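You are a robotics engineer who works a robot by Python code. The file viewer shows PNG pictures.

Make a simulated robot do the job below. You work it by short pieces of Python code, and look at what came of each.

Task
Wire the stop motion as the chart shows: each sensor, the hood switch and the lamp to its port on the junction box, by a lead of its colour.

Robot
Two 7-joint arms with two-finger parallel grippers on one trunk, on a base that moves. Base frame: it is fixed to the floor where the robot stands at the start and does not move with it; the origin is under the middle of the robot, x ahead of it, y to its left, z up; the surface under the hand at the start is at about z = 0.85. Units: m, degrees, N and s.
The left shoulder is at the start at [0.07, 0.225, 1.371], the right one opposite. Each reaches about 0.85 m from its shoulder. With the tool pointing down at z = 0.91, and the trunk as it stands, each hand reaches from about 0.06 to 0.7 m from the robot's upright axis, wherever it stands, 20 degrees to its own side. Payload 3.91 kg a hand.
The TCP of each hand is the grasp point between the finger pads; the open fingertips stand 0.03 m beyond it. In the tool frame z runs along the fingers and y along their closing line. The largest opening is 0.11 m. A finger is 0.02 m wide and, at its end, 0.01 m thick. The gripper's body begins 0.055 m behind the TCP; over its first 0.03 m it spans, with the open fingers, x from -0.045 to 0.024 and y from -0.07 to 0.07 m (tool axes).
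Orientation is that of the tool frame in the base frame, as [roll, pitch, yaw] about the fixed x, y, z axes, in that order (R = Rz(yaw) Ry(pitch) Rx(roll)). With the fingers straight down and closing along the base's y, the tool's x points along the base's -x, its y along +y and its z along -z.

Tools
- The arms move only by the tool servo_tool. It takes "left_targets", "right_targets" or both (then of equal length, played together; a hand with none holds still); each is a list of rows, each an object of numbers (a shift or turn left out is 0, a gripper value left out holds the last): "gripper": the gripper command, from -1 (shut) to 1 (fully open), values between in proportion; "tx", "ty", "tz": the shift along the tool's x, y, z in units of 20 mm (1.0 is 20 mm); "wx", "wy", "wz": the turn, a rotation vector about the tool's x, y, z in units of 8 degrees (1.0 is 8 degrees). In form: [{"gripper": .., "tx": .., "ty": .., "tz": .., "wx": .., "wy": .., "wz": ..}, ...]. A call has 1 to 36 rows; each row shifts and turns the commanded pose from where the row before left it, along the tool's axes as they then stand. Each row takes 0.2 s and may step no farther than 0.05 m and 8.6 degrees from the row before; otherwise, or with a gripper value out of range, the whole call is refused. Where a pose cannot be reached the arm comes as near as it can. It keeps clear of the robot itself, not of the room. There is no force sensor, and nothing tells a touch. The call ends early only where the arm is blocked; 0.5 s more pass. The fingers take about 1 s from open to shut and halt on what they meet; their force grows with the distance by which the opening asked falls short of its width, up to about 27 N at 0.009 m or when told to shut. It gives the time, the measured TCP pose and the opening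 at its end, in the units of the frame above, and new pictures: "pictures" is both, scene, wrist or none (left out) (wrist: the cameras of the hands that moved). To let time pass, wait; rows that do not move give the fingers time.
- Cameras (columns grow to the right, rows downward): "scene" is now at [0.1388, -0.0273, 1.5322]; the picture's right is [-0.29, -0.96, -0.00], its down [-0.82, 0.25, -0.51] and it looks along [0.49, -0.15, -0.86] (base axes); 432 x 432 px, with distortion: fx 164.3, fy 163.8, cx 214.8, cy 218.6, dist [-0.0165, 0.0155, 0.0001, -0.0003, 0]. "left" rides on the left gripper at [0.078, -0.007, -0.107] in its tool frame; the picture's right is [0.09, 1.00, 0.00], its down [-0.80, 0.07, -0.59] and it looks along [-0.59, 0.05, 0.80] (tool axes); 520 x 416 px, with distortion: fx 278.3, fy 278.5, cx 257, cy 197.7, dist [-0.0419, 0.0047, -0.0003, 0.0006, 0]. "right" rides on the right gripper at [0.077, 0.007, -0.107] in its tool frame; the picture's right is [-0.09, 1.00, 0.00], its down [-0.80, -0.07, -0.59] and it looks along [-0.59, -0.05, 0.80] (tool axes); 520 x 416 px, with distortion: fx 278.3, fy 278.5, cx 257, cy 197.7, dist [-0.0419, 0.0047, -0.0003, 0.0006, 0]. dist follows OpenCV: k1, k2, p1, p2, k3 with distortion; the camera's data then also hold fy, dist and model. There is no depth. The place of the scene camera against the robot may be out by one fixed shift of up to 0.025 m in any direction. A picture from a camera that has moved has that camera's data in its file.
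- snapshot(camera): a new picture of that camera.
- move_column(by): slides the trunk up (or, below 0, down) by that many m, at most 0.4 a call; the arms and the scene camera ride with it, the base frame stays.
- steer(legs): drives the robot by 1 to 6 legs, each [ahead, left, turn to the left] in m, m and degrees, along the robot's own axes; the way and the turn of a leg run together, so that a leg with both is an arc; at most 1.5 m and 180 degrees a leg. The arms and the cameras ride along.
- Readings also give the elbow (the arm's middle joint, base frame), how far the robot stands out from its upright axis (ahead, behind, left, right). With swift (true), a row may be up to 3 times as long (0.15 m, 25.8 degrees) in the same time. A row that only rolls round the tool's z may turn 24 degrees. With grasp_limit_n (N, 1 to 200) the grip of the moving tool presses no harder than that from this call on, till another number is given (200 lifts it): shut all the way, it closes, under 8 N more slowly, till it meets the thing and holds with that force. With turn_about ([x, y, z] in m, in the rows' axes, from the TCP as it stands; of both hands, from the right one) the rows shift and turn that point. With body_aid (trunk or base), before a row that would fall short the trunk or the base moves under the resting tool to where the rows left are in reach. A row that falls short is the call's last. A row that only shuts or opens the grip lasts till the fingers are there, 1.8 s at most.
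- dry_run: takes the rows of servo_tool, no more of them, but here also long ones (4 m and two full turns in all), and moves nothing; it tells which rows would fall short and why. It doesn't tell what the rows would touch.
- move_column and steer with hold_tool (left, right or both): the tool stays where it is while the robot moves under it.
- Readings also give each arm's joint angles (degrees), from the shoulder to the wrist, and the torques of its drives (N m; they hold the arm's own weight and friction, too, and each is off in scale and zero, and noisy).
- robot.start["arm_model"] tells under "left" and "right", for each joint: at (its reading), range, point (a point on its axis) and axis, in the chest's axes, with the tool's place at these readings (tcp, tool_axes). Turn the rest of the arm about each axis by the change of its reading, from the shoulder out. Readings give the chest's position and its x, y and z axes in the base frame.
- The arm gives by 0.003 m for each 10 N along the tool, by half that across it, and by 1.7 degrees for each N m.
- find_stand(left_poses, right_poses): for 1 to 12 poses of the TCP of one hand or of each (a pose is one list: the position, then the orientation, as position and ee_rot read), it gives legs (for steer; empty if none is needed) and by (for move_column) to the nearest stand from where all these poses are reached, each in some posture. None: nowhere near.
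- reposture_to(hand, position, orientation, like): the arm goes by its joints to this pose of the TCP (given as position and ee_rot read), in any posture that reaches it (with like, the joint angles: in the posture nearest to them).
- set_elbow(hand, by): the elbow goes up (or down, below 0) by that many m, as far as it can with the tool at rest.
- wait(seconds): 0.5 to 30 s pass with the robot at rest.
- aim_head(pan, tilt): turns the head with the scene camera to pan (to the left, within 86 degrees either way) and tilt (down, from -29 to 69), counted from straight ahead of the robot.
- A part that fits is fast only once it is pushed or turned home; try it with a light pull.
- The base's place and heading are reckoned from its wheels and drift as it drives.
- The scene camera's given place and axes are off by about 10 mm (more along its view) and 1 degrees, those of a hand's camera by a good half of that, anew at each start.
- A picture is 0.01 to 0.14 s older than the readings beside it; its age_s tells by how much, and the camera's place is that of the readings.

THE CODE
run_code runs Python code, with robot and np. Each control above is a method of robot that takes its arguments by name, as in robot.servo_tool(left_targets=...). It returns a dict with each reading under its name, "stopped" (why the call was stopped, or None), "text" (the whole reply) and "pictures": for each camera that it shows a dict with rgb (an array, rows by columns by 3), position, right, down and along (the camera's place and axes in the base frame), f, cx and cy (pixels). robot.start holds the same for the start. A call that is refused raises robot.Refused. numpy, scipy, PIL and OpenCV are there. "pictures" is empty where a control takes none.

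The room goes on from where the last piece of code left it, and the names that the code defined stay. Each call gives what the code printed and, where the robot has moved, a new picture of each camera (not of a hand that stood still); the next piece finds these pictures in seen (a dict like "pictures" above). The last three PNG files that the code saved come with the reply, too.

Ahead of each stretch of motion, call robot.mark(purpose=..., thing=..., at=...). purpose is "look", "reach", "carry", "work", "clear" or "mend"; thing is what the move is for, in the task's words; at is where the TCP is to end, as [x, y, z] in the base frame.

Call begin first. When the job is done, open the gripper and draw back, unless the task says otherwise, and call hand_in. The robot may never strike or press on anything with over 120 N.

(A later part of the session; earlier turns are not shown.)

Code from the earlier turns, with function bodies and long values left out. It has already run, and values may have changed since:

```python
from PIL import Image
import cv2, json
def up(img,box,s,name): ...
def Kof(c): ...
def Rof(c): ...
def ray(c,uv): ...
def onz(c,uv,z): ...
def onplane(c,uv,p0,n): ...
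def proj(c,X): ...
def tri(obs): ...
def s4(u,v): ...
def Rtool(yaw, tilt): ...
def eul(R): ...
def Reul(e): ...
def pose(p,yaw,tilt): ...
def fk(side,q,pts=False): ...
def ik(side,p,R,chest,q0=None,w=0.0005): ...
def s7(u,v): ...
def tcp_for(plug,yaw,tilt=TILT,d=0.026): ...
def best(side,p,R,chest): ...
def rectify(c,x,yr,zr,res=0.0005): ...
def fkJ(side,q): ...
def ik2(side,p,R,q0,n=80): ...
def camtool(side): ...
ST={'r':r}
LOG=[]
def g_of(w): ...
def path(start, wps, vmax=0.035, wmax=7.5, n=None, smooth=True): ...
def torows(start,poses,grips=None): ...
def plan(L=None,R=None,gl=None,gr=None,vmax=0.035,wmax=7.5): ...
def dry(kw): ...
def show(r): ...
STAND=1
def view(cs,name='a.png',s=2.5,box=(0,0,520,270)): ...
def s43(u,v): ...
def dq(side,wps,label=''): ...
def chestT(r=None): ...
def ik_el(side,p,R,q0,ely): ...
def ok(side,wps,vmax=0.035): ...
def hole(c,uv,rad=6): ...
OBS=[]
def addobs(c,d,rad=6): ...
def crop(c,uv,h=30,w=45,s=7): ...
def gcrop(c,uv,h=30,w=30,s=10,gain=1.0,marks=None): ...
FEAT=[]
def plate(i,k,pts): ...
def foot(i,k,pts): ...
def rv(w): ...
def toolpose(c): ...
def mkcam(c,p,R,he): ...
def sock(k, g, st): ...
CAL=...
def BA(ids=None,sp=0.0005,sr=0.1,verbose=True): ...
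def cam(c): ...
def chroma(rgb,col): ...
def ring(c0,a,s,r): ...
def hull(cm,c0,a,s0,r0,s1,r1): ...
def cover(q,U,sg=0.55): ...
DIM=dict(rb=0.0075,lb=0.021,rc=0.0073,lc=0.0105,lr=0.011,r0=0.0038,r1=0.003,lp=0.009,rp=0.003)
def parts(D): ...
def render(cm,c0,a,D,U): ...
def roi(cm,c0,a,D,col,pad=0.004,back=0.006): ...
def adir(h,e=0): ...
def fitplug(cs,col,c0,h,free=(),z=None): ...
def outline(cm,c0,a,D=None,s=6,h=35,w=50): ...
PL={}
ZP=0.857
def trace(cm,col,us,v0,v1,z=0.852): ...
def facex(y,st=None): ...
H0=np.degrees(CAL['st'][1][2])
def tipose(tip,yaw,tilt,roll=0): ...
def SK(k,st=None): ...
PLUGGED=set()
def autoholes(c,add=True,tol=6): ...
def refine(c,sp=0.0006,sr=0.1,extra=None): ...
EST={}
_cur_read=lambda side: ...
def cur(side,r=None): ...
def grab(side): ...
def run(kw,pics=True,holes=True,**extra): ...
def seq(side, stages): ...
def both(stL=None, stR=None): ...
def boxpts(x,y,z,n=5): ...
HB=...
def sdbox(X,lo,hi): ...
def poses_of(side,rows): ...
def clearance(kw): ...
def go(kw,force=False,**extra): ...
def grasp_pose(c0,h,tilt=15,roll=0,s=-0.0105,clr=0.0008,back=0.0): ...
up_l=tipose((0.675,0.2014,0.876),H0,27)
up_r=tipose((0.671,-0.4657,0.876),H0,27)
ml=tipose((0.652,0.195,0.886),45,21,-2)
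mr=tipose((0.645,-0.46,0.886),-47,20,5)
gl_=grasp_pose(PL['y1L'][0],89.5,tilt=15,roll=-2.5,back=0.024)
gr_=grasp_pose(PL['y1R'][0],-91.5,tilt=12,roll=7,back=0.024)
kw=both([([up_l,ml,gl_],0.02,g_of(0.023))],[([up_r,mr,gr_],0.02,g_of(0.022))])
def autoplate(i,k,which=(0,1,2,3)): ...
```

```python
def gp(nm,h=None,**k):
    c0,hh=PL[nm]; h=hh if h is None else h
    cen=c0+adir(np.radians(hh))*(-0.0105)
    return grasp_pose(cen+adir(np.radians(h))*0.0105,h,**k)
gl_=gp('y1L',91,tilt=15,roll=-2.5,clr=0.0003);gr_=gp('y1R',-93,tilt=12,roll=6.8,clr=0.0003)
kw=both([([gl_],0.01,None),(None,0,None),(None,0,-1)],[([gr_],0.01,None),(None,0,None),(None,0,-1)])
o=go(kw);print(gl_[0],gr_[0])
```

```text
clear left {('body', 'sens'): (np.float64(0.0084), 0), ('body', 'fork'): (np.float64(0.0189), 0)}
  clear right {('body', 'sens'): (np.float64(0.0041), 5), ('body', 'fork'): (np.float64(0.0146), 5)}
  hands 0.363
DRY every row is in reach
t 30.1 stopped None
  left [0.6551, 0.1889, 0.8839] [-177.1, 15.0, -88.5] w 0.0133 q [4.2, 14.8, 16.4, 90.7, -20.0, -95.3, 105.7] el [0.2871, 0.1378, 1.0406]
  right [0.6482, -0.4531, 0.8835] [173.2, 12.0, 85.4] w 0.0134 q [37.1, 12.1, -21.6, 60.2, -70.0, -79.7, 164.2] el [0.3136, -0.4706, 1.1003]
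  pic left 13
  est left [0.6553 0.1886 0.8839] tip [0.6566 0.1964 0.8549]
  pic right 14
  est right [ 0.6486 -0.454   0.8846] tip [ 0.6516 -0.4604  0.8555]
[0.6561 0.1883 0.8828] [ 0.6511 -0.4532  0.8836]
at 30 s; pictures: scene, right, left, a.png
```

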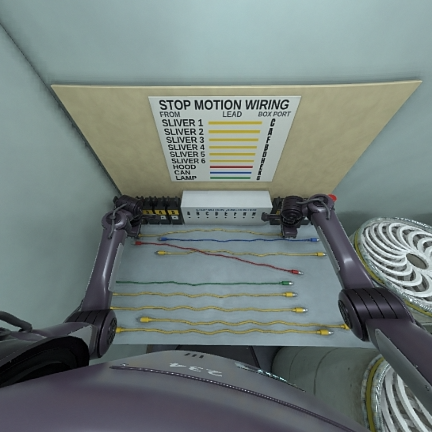

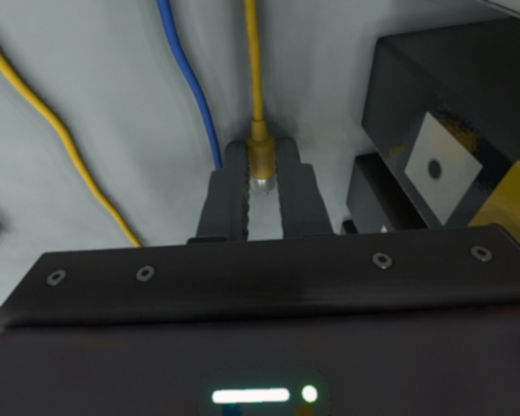

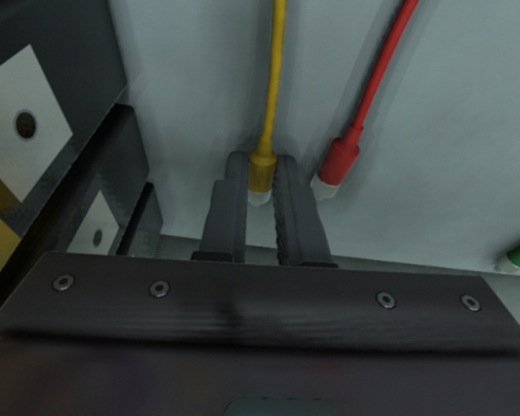

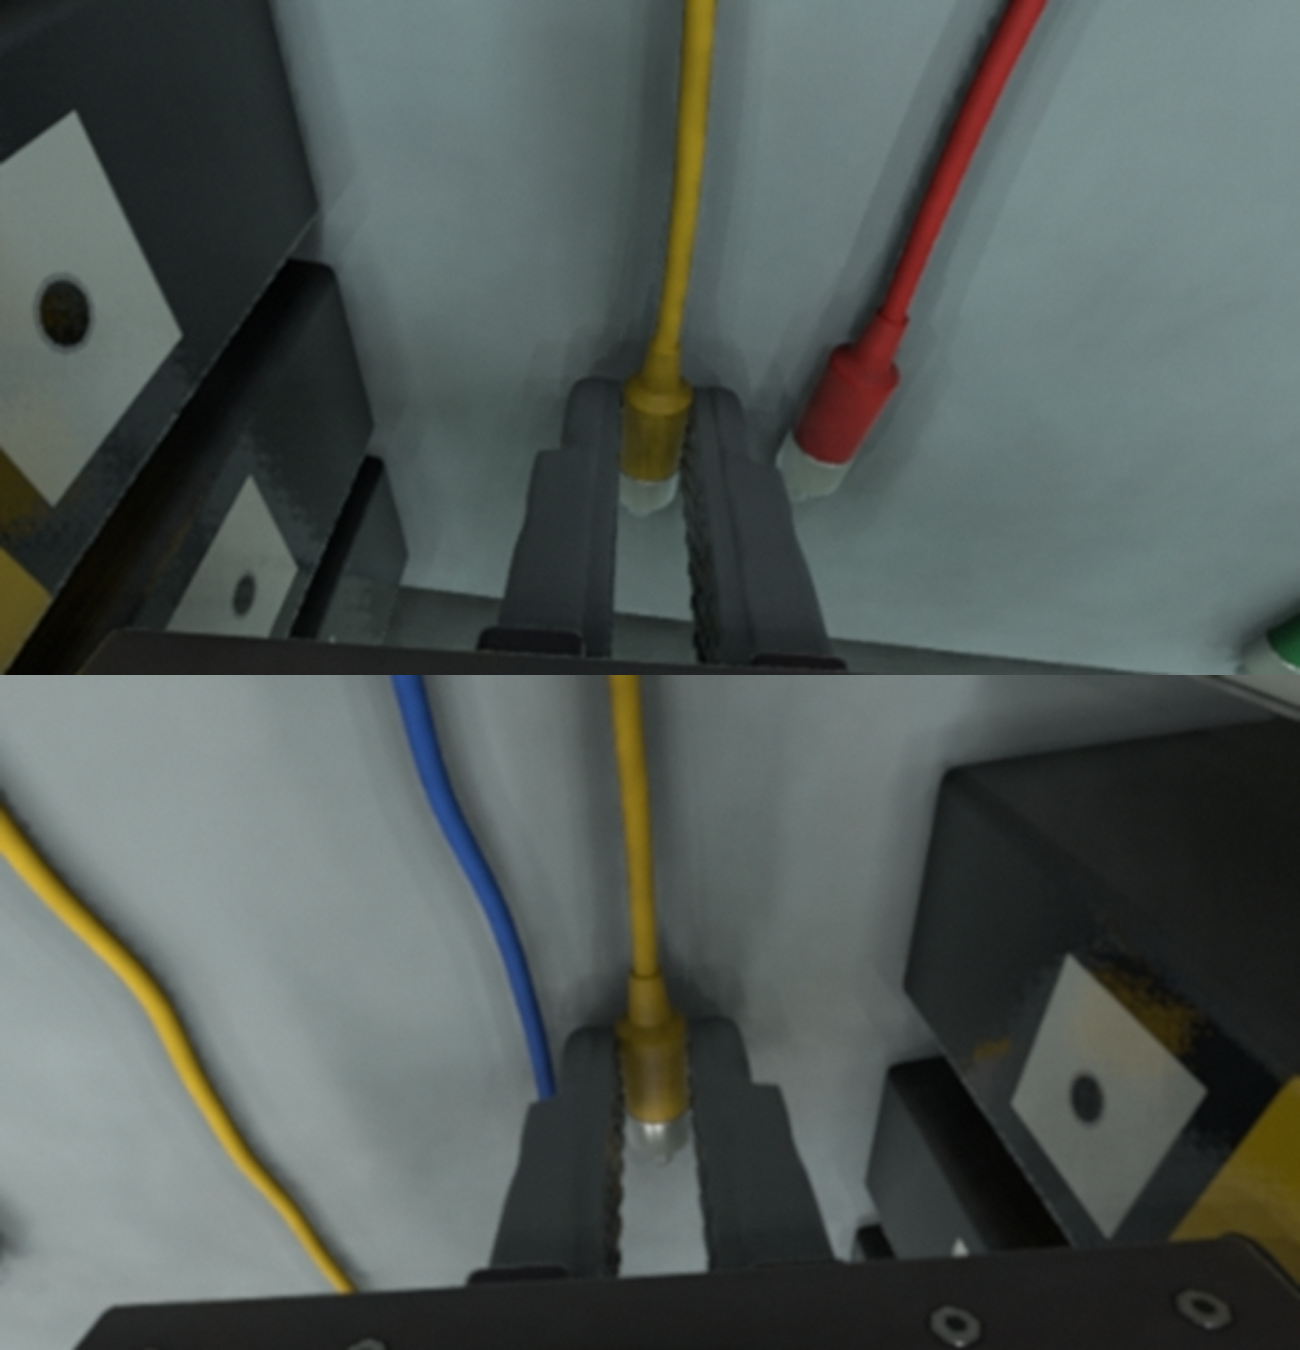

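```python
print(ST['r']['left_joint torques'],ST['r']['right_joint torques'])
addobs(LOG[13],{'3':(25.5,125)},19);addobs(LOG[13],{'2':(97.5,238)},11);addobs(LOG[14],{'6':(434.5,169)},13)
autoplate(14,'6')
for i in (13,14): refine(LOG[i])
HOLD={}
def toolcam(side,c): return mkcam(c,np.zeros(3),np.eye(3),CAL['he'][side])
def inhand(c,col,show=True):
    cm=cam(c); a=-cm['R'][:,0].copy(); a[2]=0;a/=np.linalg.norm(a); h=np.degrees(np.arctan2(a[1],a[0]))
    tip=cm['p']+0.03*cm['R'][:,2]; c0=tip+a*0.0095;c0[2]=ZP
    c0,hh,dd,e=fitplug([cm],col,c0,h,z=ZP); a=adir(np.radians(hh))
    ct=cm['R'].T@(c0-cm['p']);at=cm['R'].T@a
    c1,h1,dd,e1=fitplug([cm],col,c0,hh)
    print(c['side'],'boundary in tool',ct,'axis',at,'dh',round(hh-h,2),'rms',round(e,3),'free z',c1[2])
    return ct,at,outline(cm,c0,a,s=9,h=45,w=35)
ims=[]
for s,i in(('left',13),('right',14)):
    ct,at,im=inhand(LOG[i],'y');HOLD[s]=(ct,at);ims.append(im);cm=cam(LOG[i]);EST[s]=(cm['p'],cm['R']);print(cm['p']+0.03*cm['R'][:,2])
Image.fromarray(np.hstack(ims)).save('a.png')
```

```text
[8.8, 6.46, 2.5, 7.82, 0.27, -0.08, 0.07] [10.93, 0.56, 2.05, 10.39, 0.2, -0.15, -0.03]
3 [ 25.3 125.5]; 
2 [ 97.04 237.66]; 
6 [434.25 169.16]; 
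   refine 13 [ 0.46 -0.37 -0.33] [ 0.02  0.02 -0.03] res 0.04
   refine 14 [0.61 0.51 0.  ] [-0.01  0.01  0.01] res 0.02
left boundary in tool [-0.0092  0.0003  0.03  ] axis [-0.9656  0.0002  0.26  ] dh -0.72 rms 0.127 free z 0.857213946312051
[0.6571 0.196  0.8546]
right boundary in tool [-0.0093 -0.0002  0.0304] axis [-0.9778 -0.0003  0.2094] dh 1.41 rms 0.114 free z 0.858175495563299
[ 0.6522 -0.4599  0.8555]
at 30 s; pictures: a.png
```

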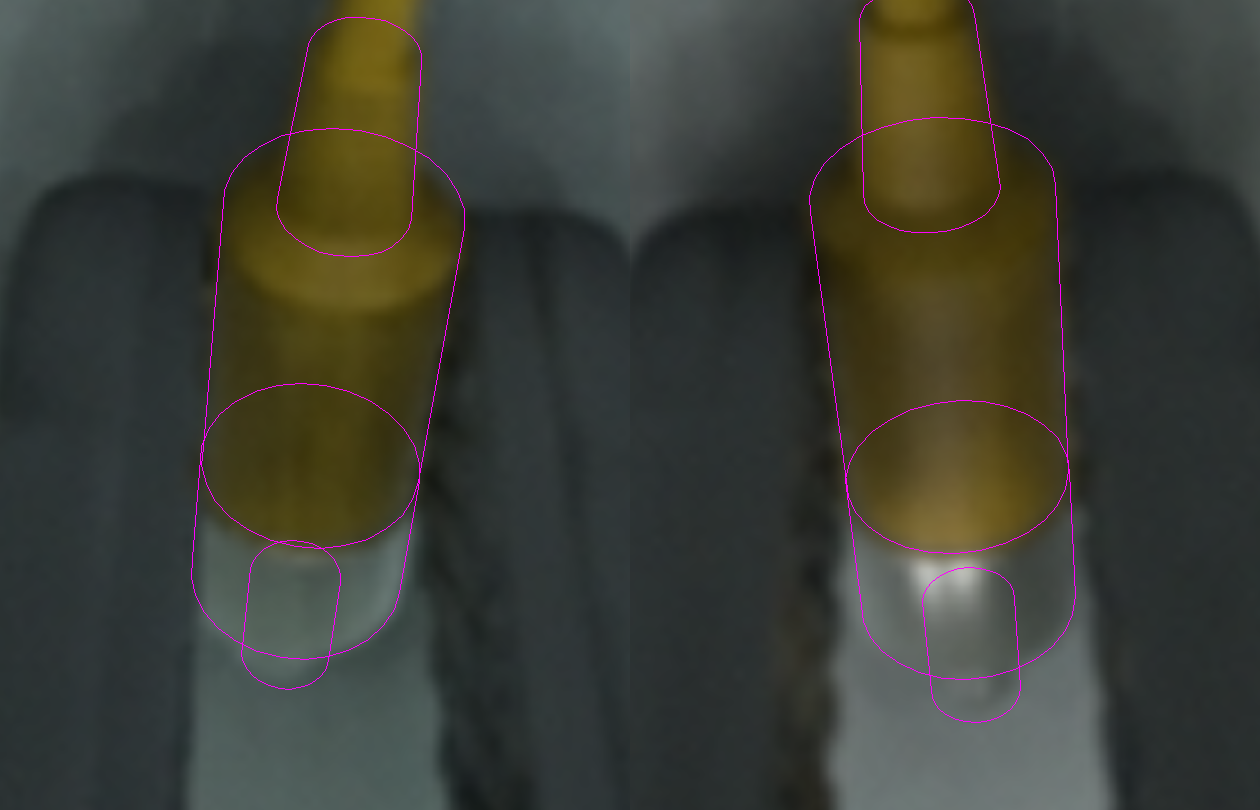

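```python
DIM.update(lb=0.0208,lk=0.002)
def parts(D):
    return [(-D['lb']-D['lr']-0.0006,D['r1'],-D['lb']-D['lk'],D['r0'],1),(-D['lb']-D['lk'],D['r0'],-D['lb'],D['rb'],1),(-D['lb'],D['rb'],0,D['rb'],1),(0,D['rc'],D['lc'],D['rc'],0)]
c0,hh,dd,e=fitplug([cam(LOG[9]),cam(LOG[11]),cam(LOG[13])],'r',PL['rL'][0],PL['rL'][1],('rb','lb','lk','r0'));print(c0,hh,dd,e)
DIM.update(lb=dd[1],lk=dd[2],r0=dd[3]);PL['rL']=(c0,hh)
ims=[]
for s,i in(('left',13),('right',14)):
    ct,at,im=inhand(LOG[i],'y');HOLD[s]=(ct,at);ims.append(im)
Image.fromarray(np.hstack(ims)).save('b.png')
TIPL=0.0195
def H0f(): return np.degrees(CAL['st'][STAND][2])
def ins_pose(side,k,gap,roll=0,off=(0,0)):
    ct,at=HOLD[side]; tilt=np.degrees(np.arcsin(at[2])); h=H0f(); R=tipose((0,0,0),h,tilt,roll)[1]
    a=adir(np.radians(h)); ey=np.array([-a[1],a[0],0])
    bnd=SK(k)-a*(gap+TIPL)+ey*off[0]+[0,0,off[1]]
    return bnd-R@ct,R
pr=ins_pose('right','6',0.010)
WR=[tipose((0.646,-0.457,0.885),-88,12,5),tipose((0.636,-0.44,0.909),-25,12,1),ins_pose('right','6',0.028),pr]
WL=[tipose((0.65,0.185,0.895),85,15,-2),tipose((0.615,0.04,0.955),35,15),tipose((0.62,-0.17,0.935),H0f(),15)]
kw=plan(L=WL,R=WR,vmax=0.03)
robot.mark(purpose="carry",thing="yellow lead to sliver sensor 6 and port H",at=list(map(float,pr[0])))
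o=go(kw);print(pr[0])
```

```text
[0.62   0.1925 0.8572] 85.71766933791424 [0.0068 0.0203 0.0035 0.0038] 0.07515699403830525
left boundary in tool [-0.009   0.0003  0.0299] axis [-0.9656  0.0007  0.26  ] dh -0.69 rms 0.117 free z 0.8574915052320284
right boundary in tool [-0.0092 -0.0002  0.0304] axis [-0.9778  0.0006  0.2096] dh 1.47 rms 0.11 free z 0.858403663011086
  clear left {('body', 'sens'): (np.float64(0.0131), 0)}
  clear right {('body', 'sens'): (np.float64(0.0094), 0), ('body', 'fork'): (np.float64(0.0177), 4)}
  hands 0.147
DRY every row is in reach
t 34.4 stopped None
  left [0.6144, -0.1721, 0.9638] [-180.0, 14.6, 179.2] w 0.0132 q [10.9, -6.7, -12.3, 100.3, -49.2, -103.3, 71.4] el [0.2967, 0.0088, 1.0373]
  right [0.6637, -0.4339, 0.9352] [179.7, 12.3, 178.8] w 0.0133 q [31.0, 0.1, 4.7, 70.8, -70.7, -88.8, 55.5] el [0.3019, -0.414, 1.0775]
  pic left 15
    15 A [401.48 233.57] d [0.59 0.41]
    15 B [357.97 230.75] d [0.41 0.39]
    15 D [267.47 224.81] d [0.6  0.48]
    15 F [172.54 218.31] d [-0.02  0.52]
    15 G [124.76 214.97] d [-0.09  0.6 ]
    15 H [ 77.04 211.42] d [-0.15  0.53]
    15 K [ 29.77 208.06] d [-0.12  0.69]
    15 5 [468.82 237.75] d [0.78 0.36]
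   refine 15 [ 0.22 -0.21 -0.58] [ 0.02  0.02 -0.04] res 0.29
  est left [ 0.6142 -0.1722  0.9631] tip [ 0.6218 -0.1723  0.9341]
  pic right 16
    16 H [451.82 190.89] d [ 0.91 -0.14]
    16 K [387.43 195.69] d [0.8  0.04]
    16 6 [266.43 204.08] d [ 0.94 -0.15]
    16 HOOD [164.59 211.24] d [ 0.66 -0.09]
    16 CAN [ 68.81 217.92] d [0.36 0.02]
   refine 16 [ 0.12 -0.53 -0.1 ] [ 0.03 -0.    0.03] res 0.15
  est right [ 0.6634 -0.4345  0.9358] tip [ 0.6698 -0.4345  0.9065]
[ 0.6621 -0.4337  0.9374]
at 34 s; pictures: scene, right, left, b.png, a.png
```

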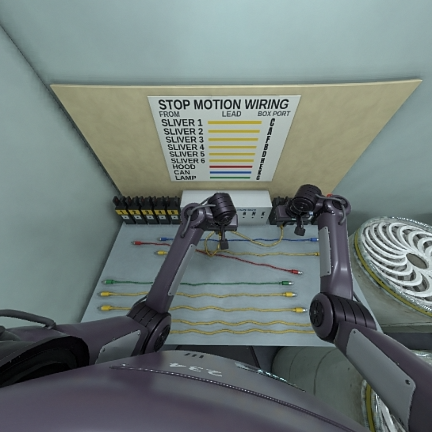

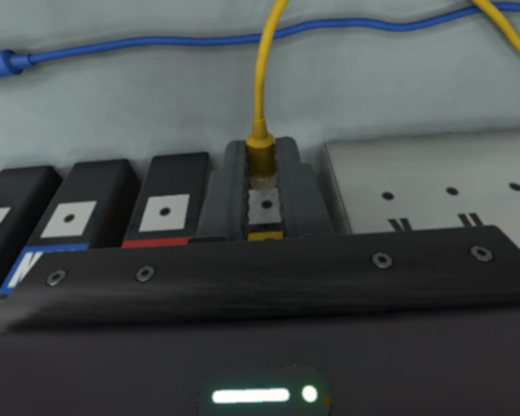

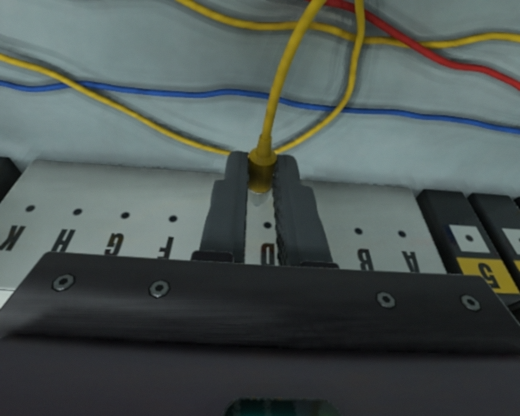

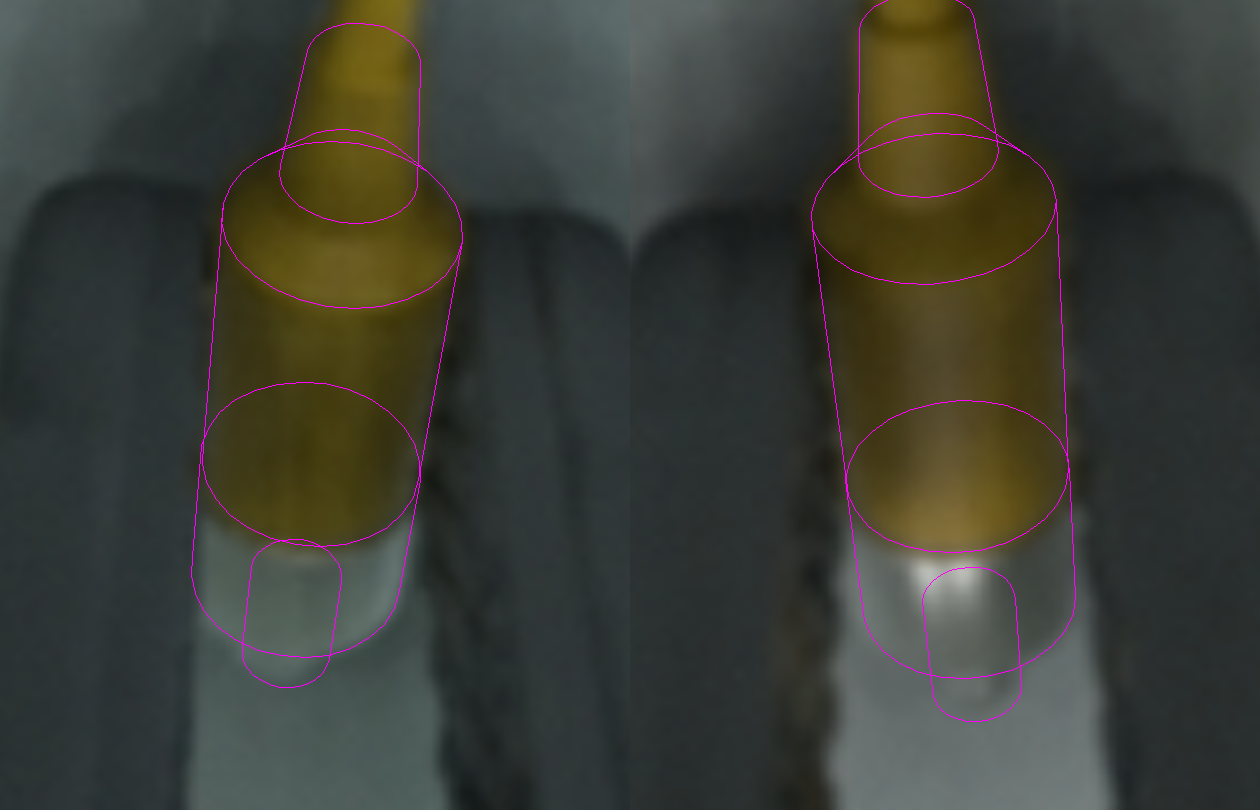

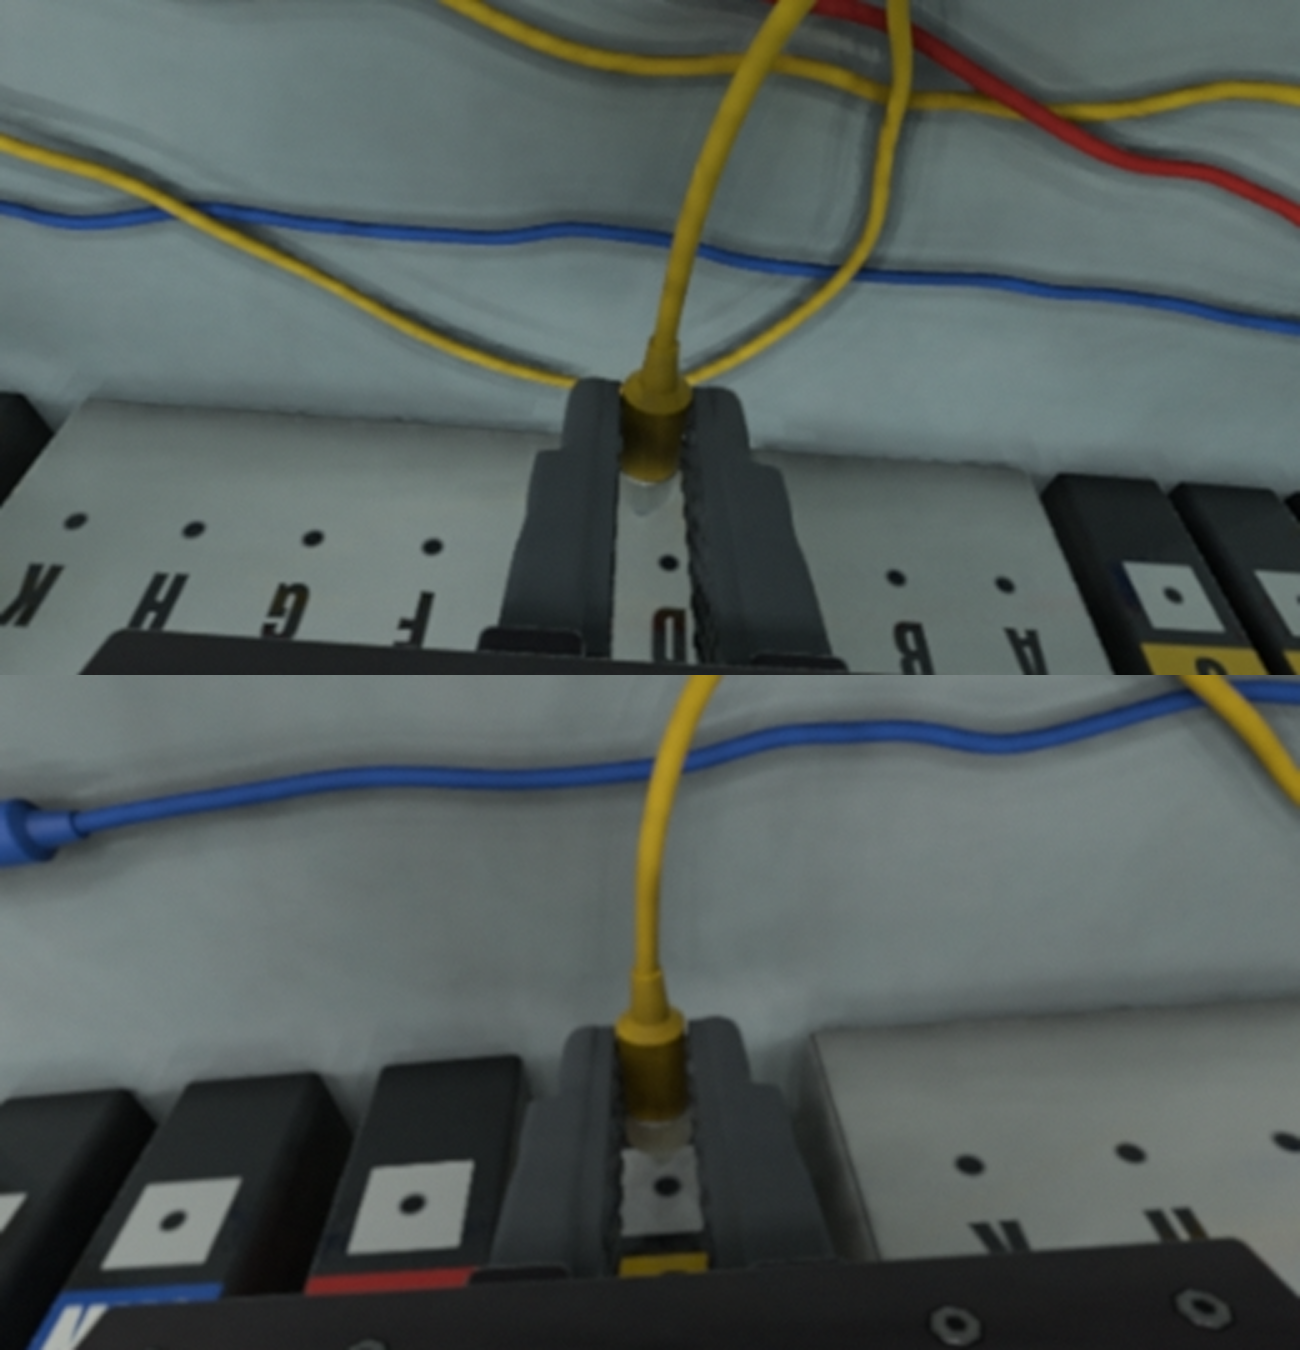

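```python
def handview(c,side,k=None,s=10):
    ct,at=HOLD[side]; cm=cam(c); c0=cm['p']+cm['R']@ct; a=cm['R']@at
    u0,v0=235,110;im=cv2.warpAffine(c['rgb'],np.array([[s,0,-u0*s],[0,s,-v0*s]],float),(55*s,110*s),flags=cv2.INTER_CUBIC)
    im=np.clip(255*(im/255.)**(1/1.4),0,255).astype(np.uint8).copy()
    for s0,r0,s1,r1,val in parts(DIM)+[(DIM['lc'],DIM['rp'],TIPL,DIM['rp'],0)]:
        q=(hull(cm,c0,a,s0,r0,s1,r1)-[u0,v0])*s
        for x in q: cv2.circle(im,tuple(int(t) for t in np.round(x)),1,(255,0,255),-1)
    if k:
        n=adir(np.radians(H0f())); t=((SK(k)-c0)@n)/(a@n); X=c0+a*t; e=X-SK(k)
        print('  ',side,k,'gap %.1f mm'%((t-TIPL)*1000),'lateral %.2f'%(1000*(e@np.array([-n[1],n[0],0]))),'vertical %.2f'%(1000*e[2]),'axis',np.round([np.degrees(np.arctan2(a[1],a[0]))-H0f(),np.degrees(np.arcsin(a[2]))],2))
        x=(proj(cm,X)[0]-[u0,v0])*s; cv2.drawMarker(im,tuple(int(t) for t in np.round(x)),(0,255,0),cv2.MARKER_CROSS,16,1)
    return im
Image.fromarray(np.hstack([handview(LOG[14],'right'),handview(LOG[16],'right','6')])).save('a.png')
Image.fromarray(np.hstack([handview(LOG[13],'left'),handview(LOG[15],'left')])).save('b.png')
```

```text
right 6 gap 8.5 mm lateral -0.56 vertical -1.36 axis [0.11 0.21]
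at 34 s; pictures: a.png, b.png
```

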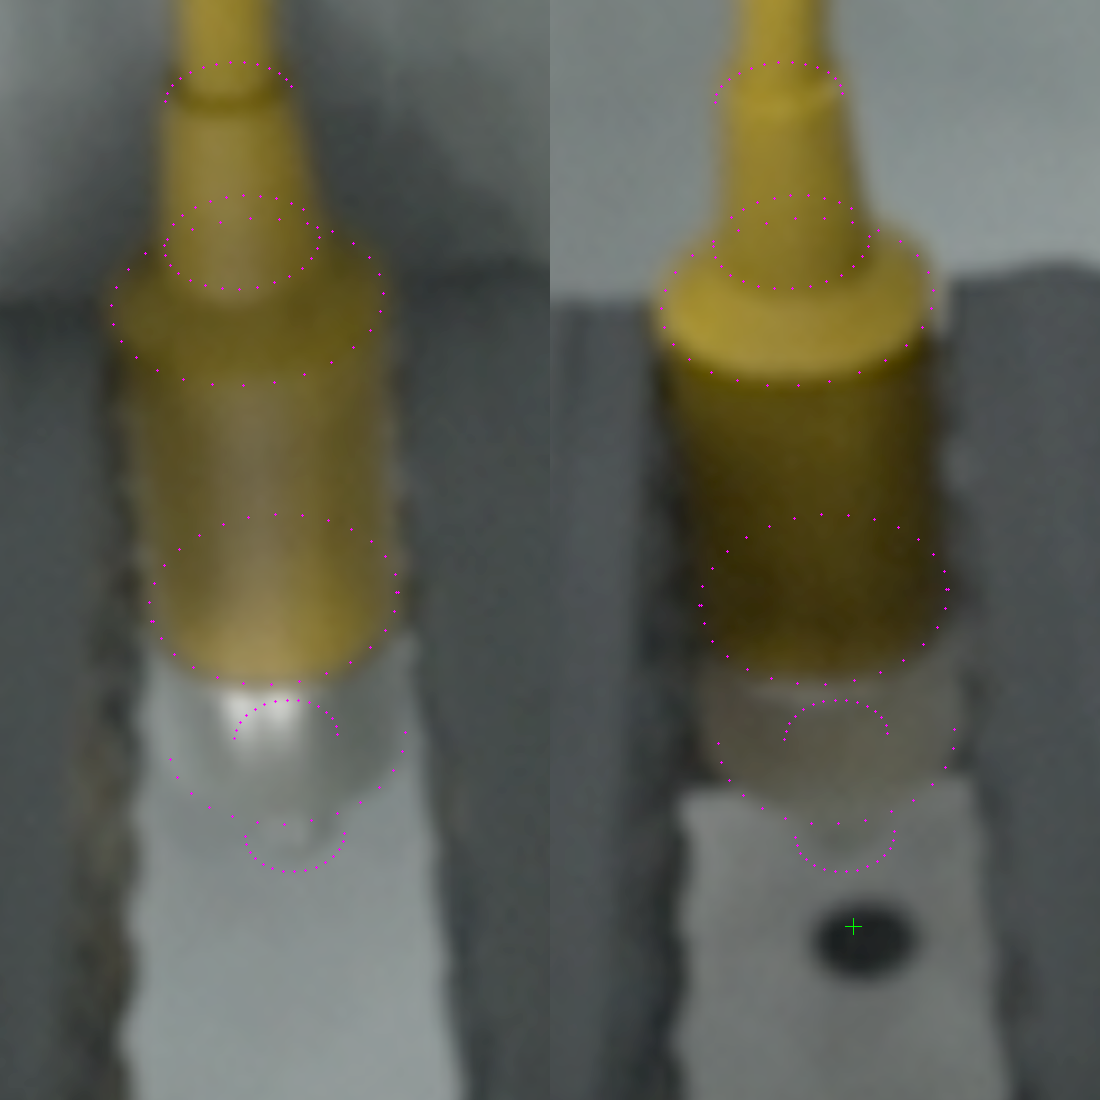

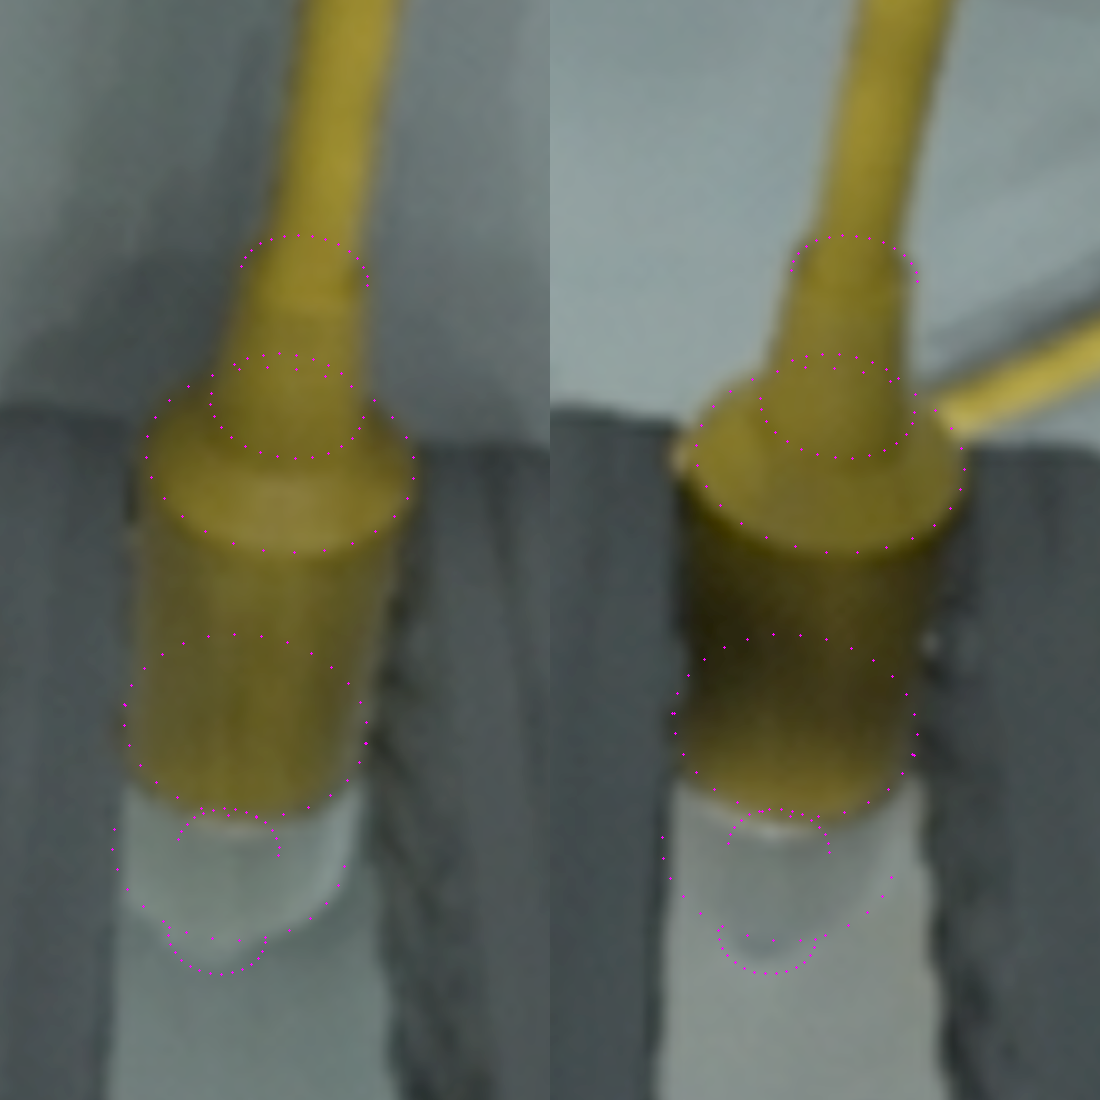

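```python
robot.mark(purpose="work",thing="yellow plug into sliver sensor 6",at=list(map(float,ins_pose('right','6',-0.0085)[0])))
kw=plan(R=[ins_pose('right','6',0.005),ins_pose('right','6',0.002)],vmax=0.004)
o=run(kw);Image.fromarray(handview(o['right'],'right','6')).save('a.png');print(ST['r']['right_joint torques'])
```

```text
t 35.3 stopped None
  left [0.6144, -0.1719, 0.9637] [-180.0, 14.6, 179.2] w 0.0132 q [10.9, -6.6, -12.3, 100.4, -49.2, -103.3, 71.4] el [0.2971, 0.0114, 1.0375]
  right [0.6708, -0.4329, 0.9371] [-179.7, 12.1, 178.8] w 0.0133 q [32.3, 0.7, 3.1, 69.2, -69.1, -88.1, 55.2] el [0.3065, -0.4181, 1.0827]
  pic right 17
    17 H [455.59 182.23] d [ 2.11 -0.27]
    17 K [389.26 186.79] d [ 2.12 -0.07]
    17 HOOD [160.87 201.75] d [ 1.88 -0.11]
    17 CAN [ 63.72 208.25] d [1.48 0.02]
   refine 17 [ 0.08 -1.18 -0.1 ] [ 0.01  0.   -0.02] res 0.13
  est right [ 0.6704 -0.4338  0.9375] tip [ 0.6768 -0.434   0.9082]
   right 6 gap 1.6 mm lateral 0.01 vertical 0.20 axis [0.02 0.1 ]
[11.11, -0.67, 0.41, 11.17, 0.08, 0.19, -0.06]
at 35 s; pictures: scene, right, a.png
```

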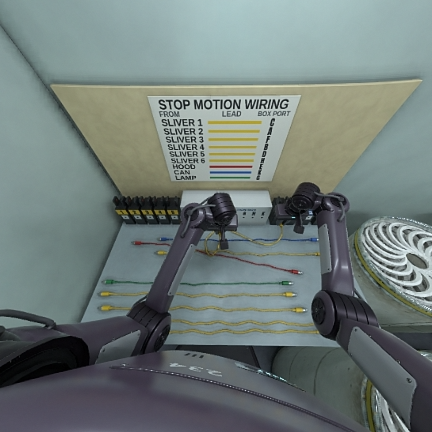

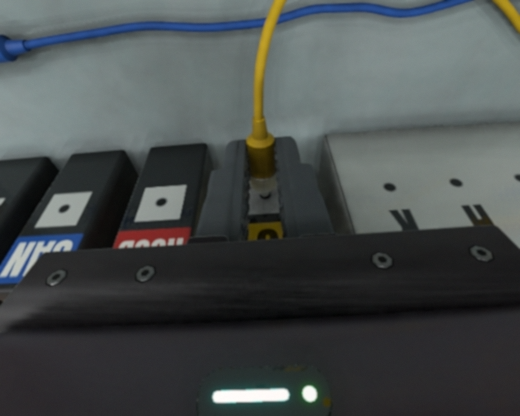

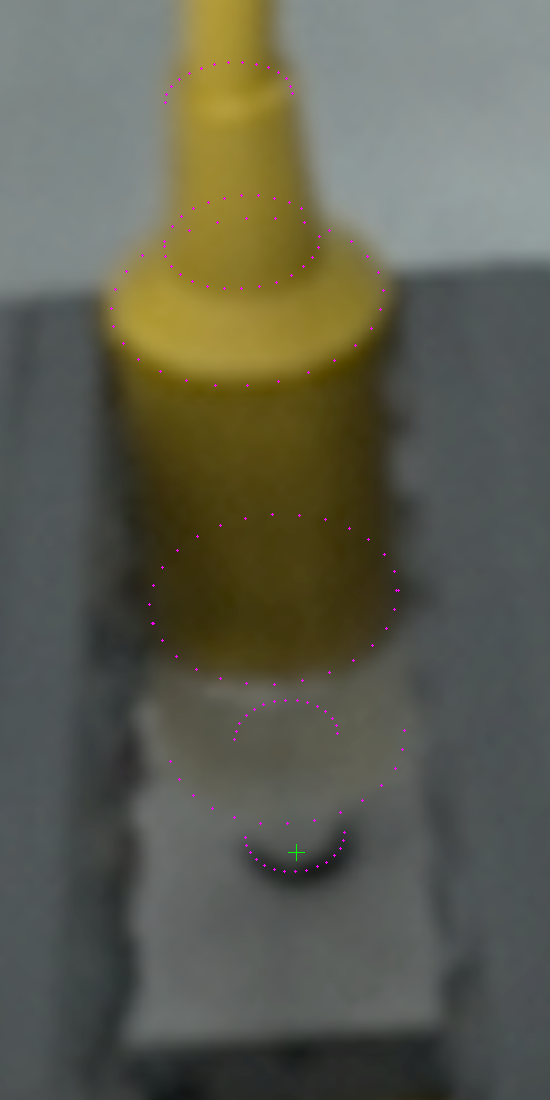

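```python
tq0=np.array(ST['r']['right_joint torques'])
kw=plan(R=[ins_pose('right','6',-0.0105,off=(0.0002,0))],vmax=0.003)
o=run(kw);Image.fromarray(handview(o['right'],'right','6')).save('a.png');print(ST['r']['right_joint torques'])
```

```text
t 36.9 stopped None
  left [0.612, -0.1717, 0.9636] [-180.0, 14.7, 179.2] w 0.0132 q [11.1, -6.5, -12.3, 100.0, -49.1, -103.1, 71.4] el [0.2978, 0.0095, 1.0346]
  right [0.6777, -0.4329, 0.9388] [179.5, 11.5, 178.8] w 0.0133 q [34.8, 1.2, 2.3, 65.2, -67.5, -87.1, 54.3] el [0.3188, -0.4214, 1.0901]
  pic right 18
    18 H [458.97 172.76] d [ 2.33 -0.06]
    18 K [391.23 177.97] d [1.91 0.22]
    18 HOOD [156.44 195.62] d [1.01 0.45]
    18 CAN [ 56.09 203.46] d [0.61 0.7 ]
   refine 18 [ 0.27 -0.8  -0.64] [ 0.02  0.   -0.08] res 0.09
  est right [ 0.6774 -0.434   0.9379] tip [ 0.6833 -0.4339  0.9085]
   right 6 gap -5.0 mm lateral 0.26 vertical 0.23 axis [ 0.06 -0.66]
[14.32, 0.27, 0.64, 12.19, 1.24, 1.44, 0.02]
at 37 s; pictures: scene, right, a.png
```

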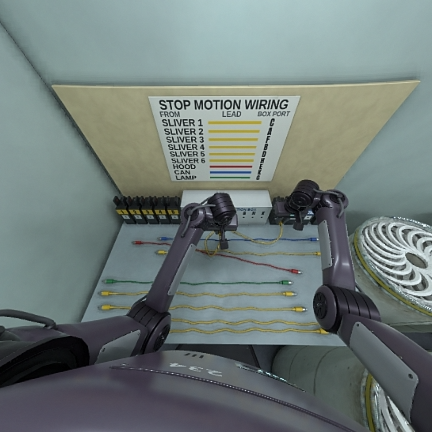

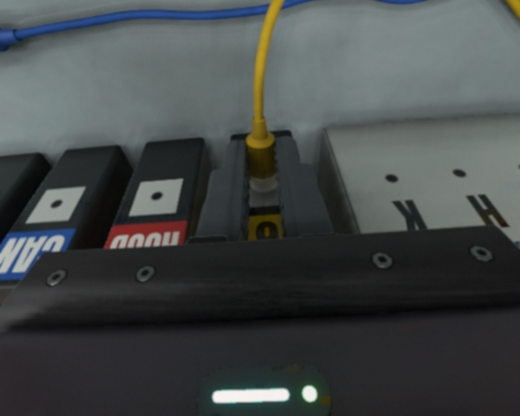

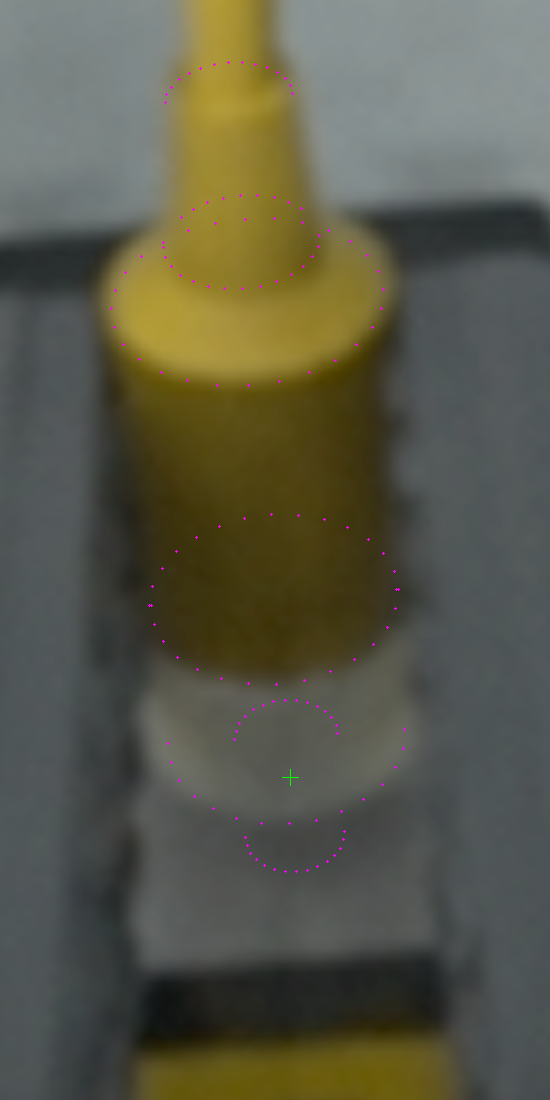

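```python
def force(side,tq0):
    q=ST['r'][side+'_joint angles']; p,B,J,pt=fkJ(side,q); cp,cR=chestT()
    X=p+B@np.array([-0.025,0,0.034]); ax=J[3:].T; Jv=np.cross(ax,X-pt).T
    dt=np.array(ST['r'][side+'_joint torques'])-tq0; W=np.array([1/0.7]*4+[1/0.1]*3)
    F=np.linalg.lstsq(Jv.T*W[:,None],dt*W,rcond=None)[0]; return cR@F
print(force('right',tq0))
def relrows(side,d,n=2):
    R=cur(side)[1]; t=R.T@np.array(d,float)/0.02/n
    return [dict(tx=float(t[0]),ty=float(t[1]),tz=float(t[2])) for _ in range(n)]
NV=adir(np.radians(H0f()))
o=run(dict(right_targets=relrows('right',NV*0.005)));Image.fromarray(handview(o['right'],'right','6')).save('a.png');print(ST['r']['right_joint torques'],force('right',tq0))
```

```text
[15.3364 -2.912  -5.4008]
t 37.6 stopped None
  left [0.6117, -0.1719, 0.9637] [-180.0, 14.7, 179.1] w 0.0132 q [11.1, -6.5, -12.3, 100.0, -49.1, -103.1, 71.4] el [0.2978, 0.0095, 1.0346]
  right [0.6806, -0.4341, 0.9377] [179.6, 11.4, 178.8] w 0.0133 q [35.6, 1.6, 1.3, 64.0, -66.5, -86.3, 53.9] el [0.3205, -0.424, 1.094]
  pic right 19
    19 H [462.21 168.19] d [-0.4  -0.75]
    19 K [393.24 173.39] d [-0.63 -0.56]
    19 HOOD [154.17 191.22] d [-0.85 -0.59]
    19 CAN [ 52.29 199.23] d [-0.93 -0.42]
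   refine 19 [0.42 0.39 0.11] [ 0.01 -0.01 -0.01] res 0.09
  est right [ 0.6813 -0.4341  0.9378] tip [ 0.6872 -0.4341  0.9084]
   right 6 gap -8.9 mm lateral 0.21 vertical 0.13 axis [ 0.08 -0.74]
[15.37, -0.7, 0.68, 13.6, 1.31, 1.75, 0.0] [15.8806 -2.1078 -3.1993]
at 38 s; pictures: scene, right, a.png
```

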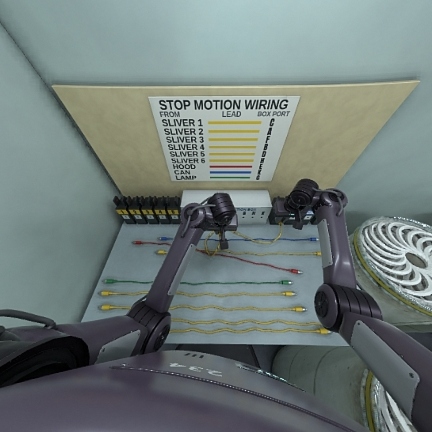

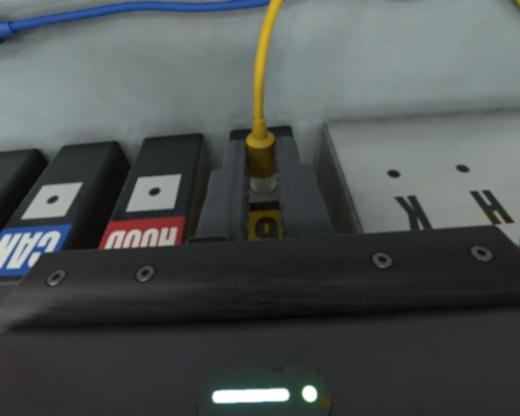

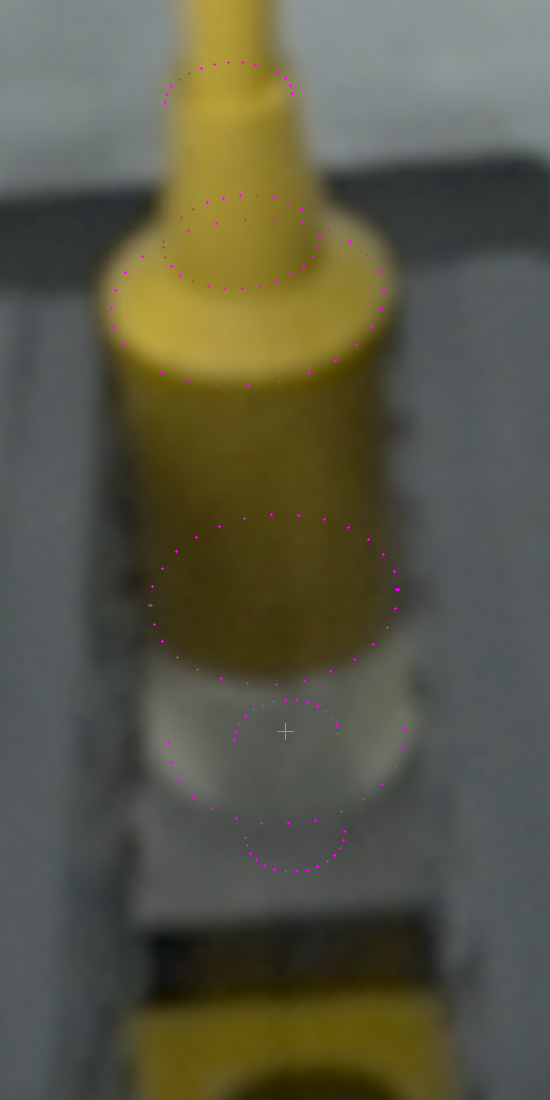

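```python
o=run(dict(right_targets=relrows('right',NV*0.0025,1)));Image.fromarray(handview(o['right'],'right','6')).save('a.png');print(ST['r']['right_joint torques'],force('right',tq0))
```

```text
t 38.1 stopped None
  left [0.6096, -0.1696, 0.9636] [-180.0, 14.8, 179.2] w 0.0132 q [11.1, -6.5, -12.3, 99.9, -49.1, -103.0, 71.4] el [0.2978, 0.0095, 1.0346]
  right [0.6808, -0.4341, 0.9378] [179.7, 11.1, 178.9] w 0.0133 q [36.3, 1.6, 1.0, 62.8, -66.0, -86.3, 53.6] el [0.3224, -0.4236, 1.0958]
  pic right 20
    20 H [462.37 168.65] d [ 1.13 -0.35]
    20 K [393.35 173.74] d [ 0.87 -0.13]
    20 HOOD [154.14 191.09] d [ 0.37 -0.13]
    20 CAN [ 52.21 198.86] d [0.09 0.02]
   refine 20 [ 0.3  -0.35 -0.23] [ 0.01 -0.   -0.03] res 0.1
  est right [ 0.6815 -0.4341  0.9379] tip [ 0.6872 -0.4341  0.9084]
   right 6 gap -8.9 mm lateral 0.23 vertical 0.05 axis [ 0.14 -1.05]
[17.56, -0.62, 0.48, 15.04, 1.97, 3.02, 0.01] [26.3231 -2.3596 -6.0781]
at 38 s; pictures: scene, a.png
```

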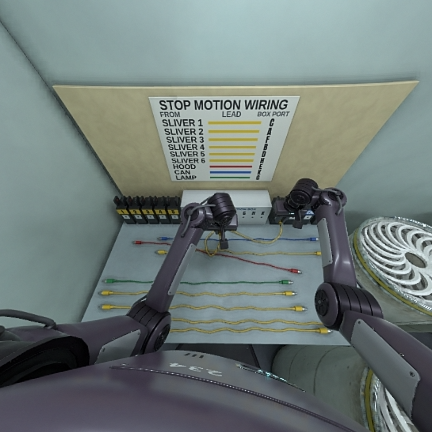

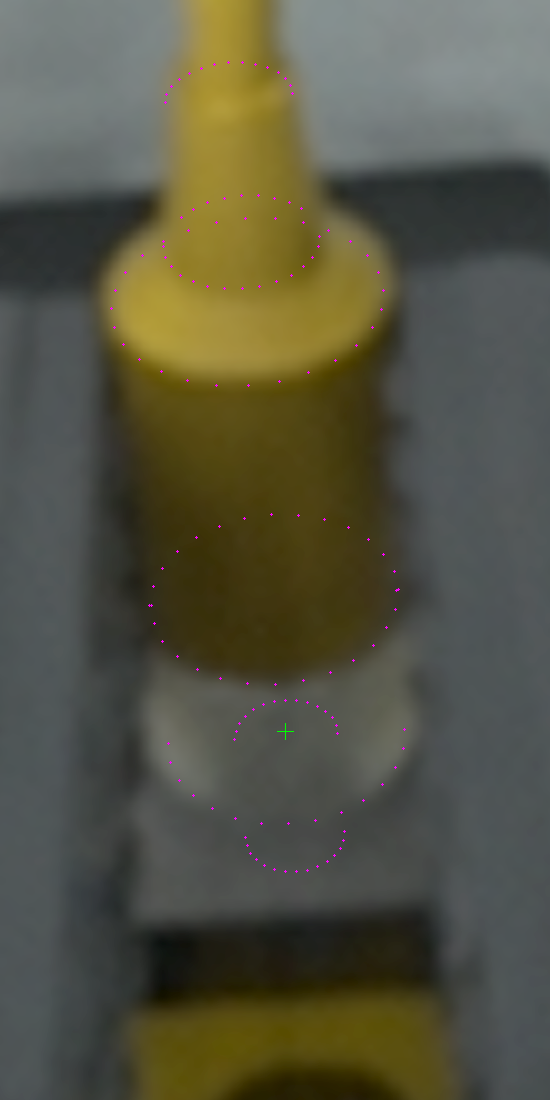

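```python
o=run(dict(right_targets=relrows('right',-NV*0.0115,3)));Image.fromarray(handview(o['right'],'right','6')).save('a.png');print(ST['r']['right_joint torques'],force('right',tq0),ST['r']['robot x, y, heading'])
```

```text
t 38.9 stopped None
  left [0.6142, -0.1707, 0.9617] [179.9, 14.5, 179.1] w 0.0132 q [10.9, -6.6, -12.3, 100.3, -49.2, -103.2, 71.4] el [0.2961, 0.0126, 1.0379]
  right [0.6819, -0.4342, 0.9379] [179.4, 12.1, 178.5] w 0.0133 q [34.0, 1.3, 2.3, 66.6, -67.4, -86.6, 54.3] el [0.314, -0.4196, 1.0891]
  pic right 21
    21 H [462.33 167.77] d [0.08 1.19]
    21 K [393.31 173.2 ] d [-0.23  1.24]
    21 HOOD [154.06 191.81] d [-0.7   0.69]
    21 CAN [ 52.05 200.16] d [-0.93  0.62]
   refine 21 [-0.07  0.31 -0.65] [-0.06  0.01  0.06] res 0.13
  est right [ 0.681  -0.4341  0.9373] tip [ 0.6873 -0.434   0.9079]
   right 6 gap -8.9 mm lateral 0.23 vertical -0.09 axis [-0.04 -0.01]
[10.67, -0.08, 0.43, 10.4, -0.08, -0.68, 0.01] [-4.9218 -1.4549  1.6262] [0.1154, -0.1396, -12.2]
at 39 s; pictures: scene, left, a.png
```

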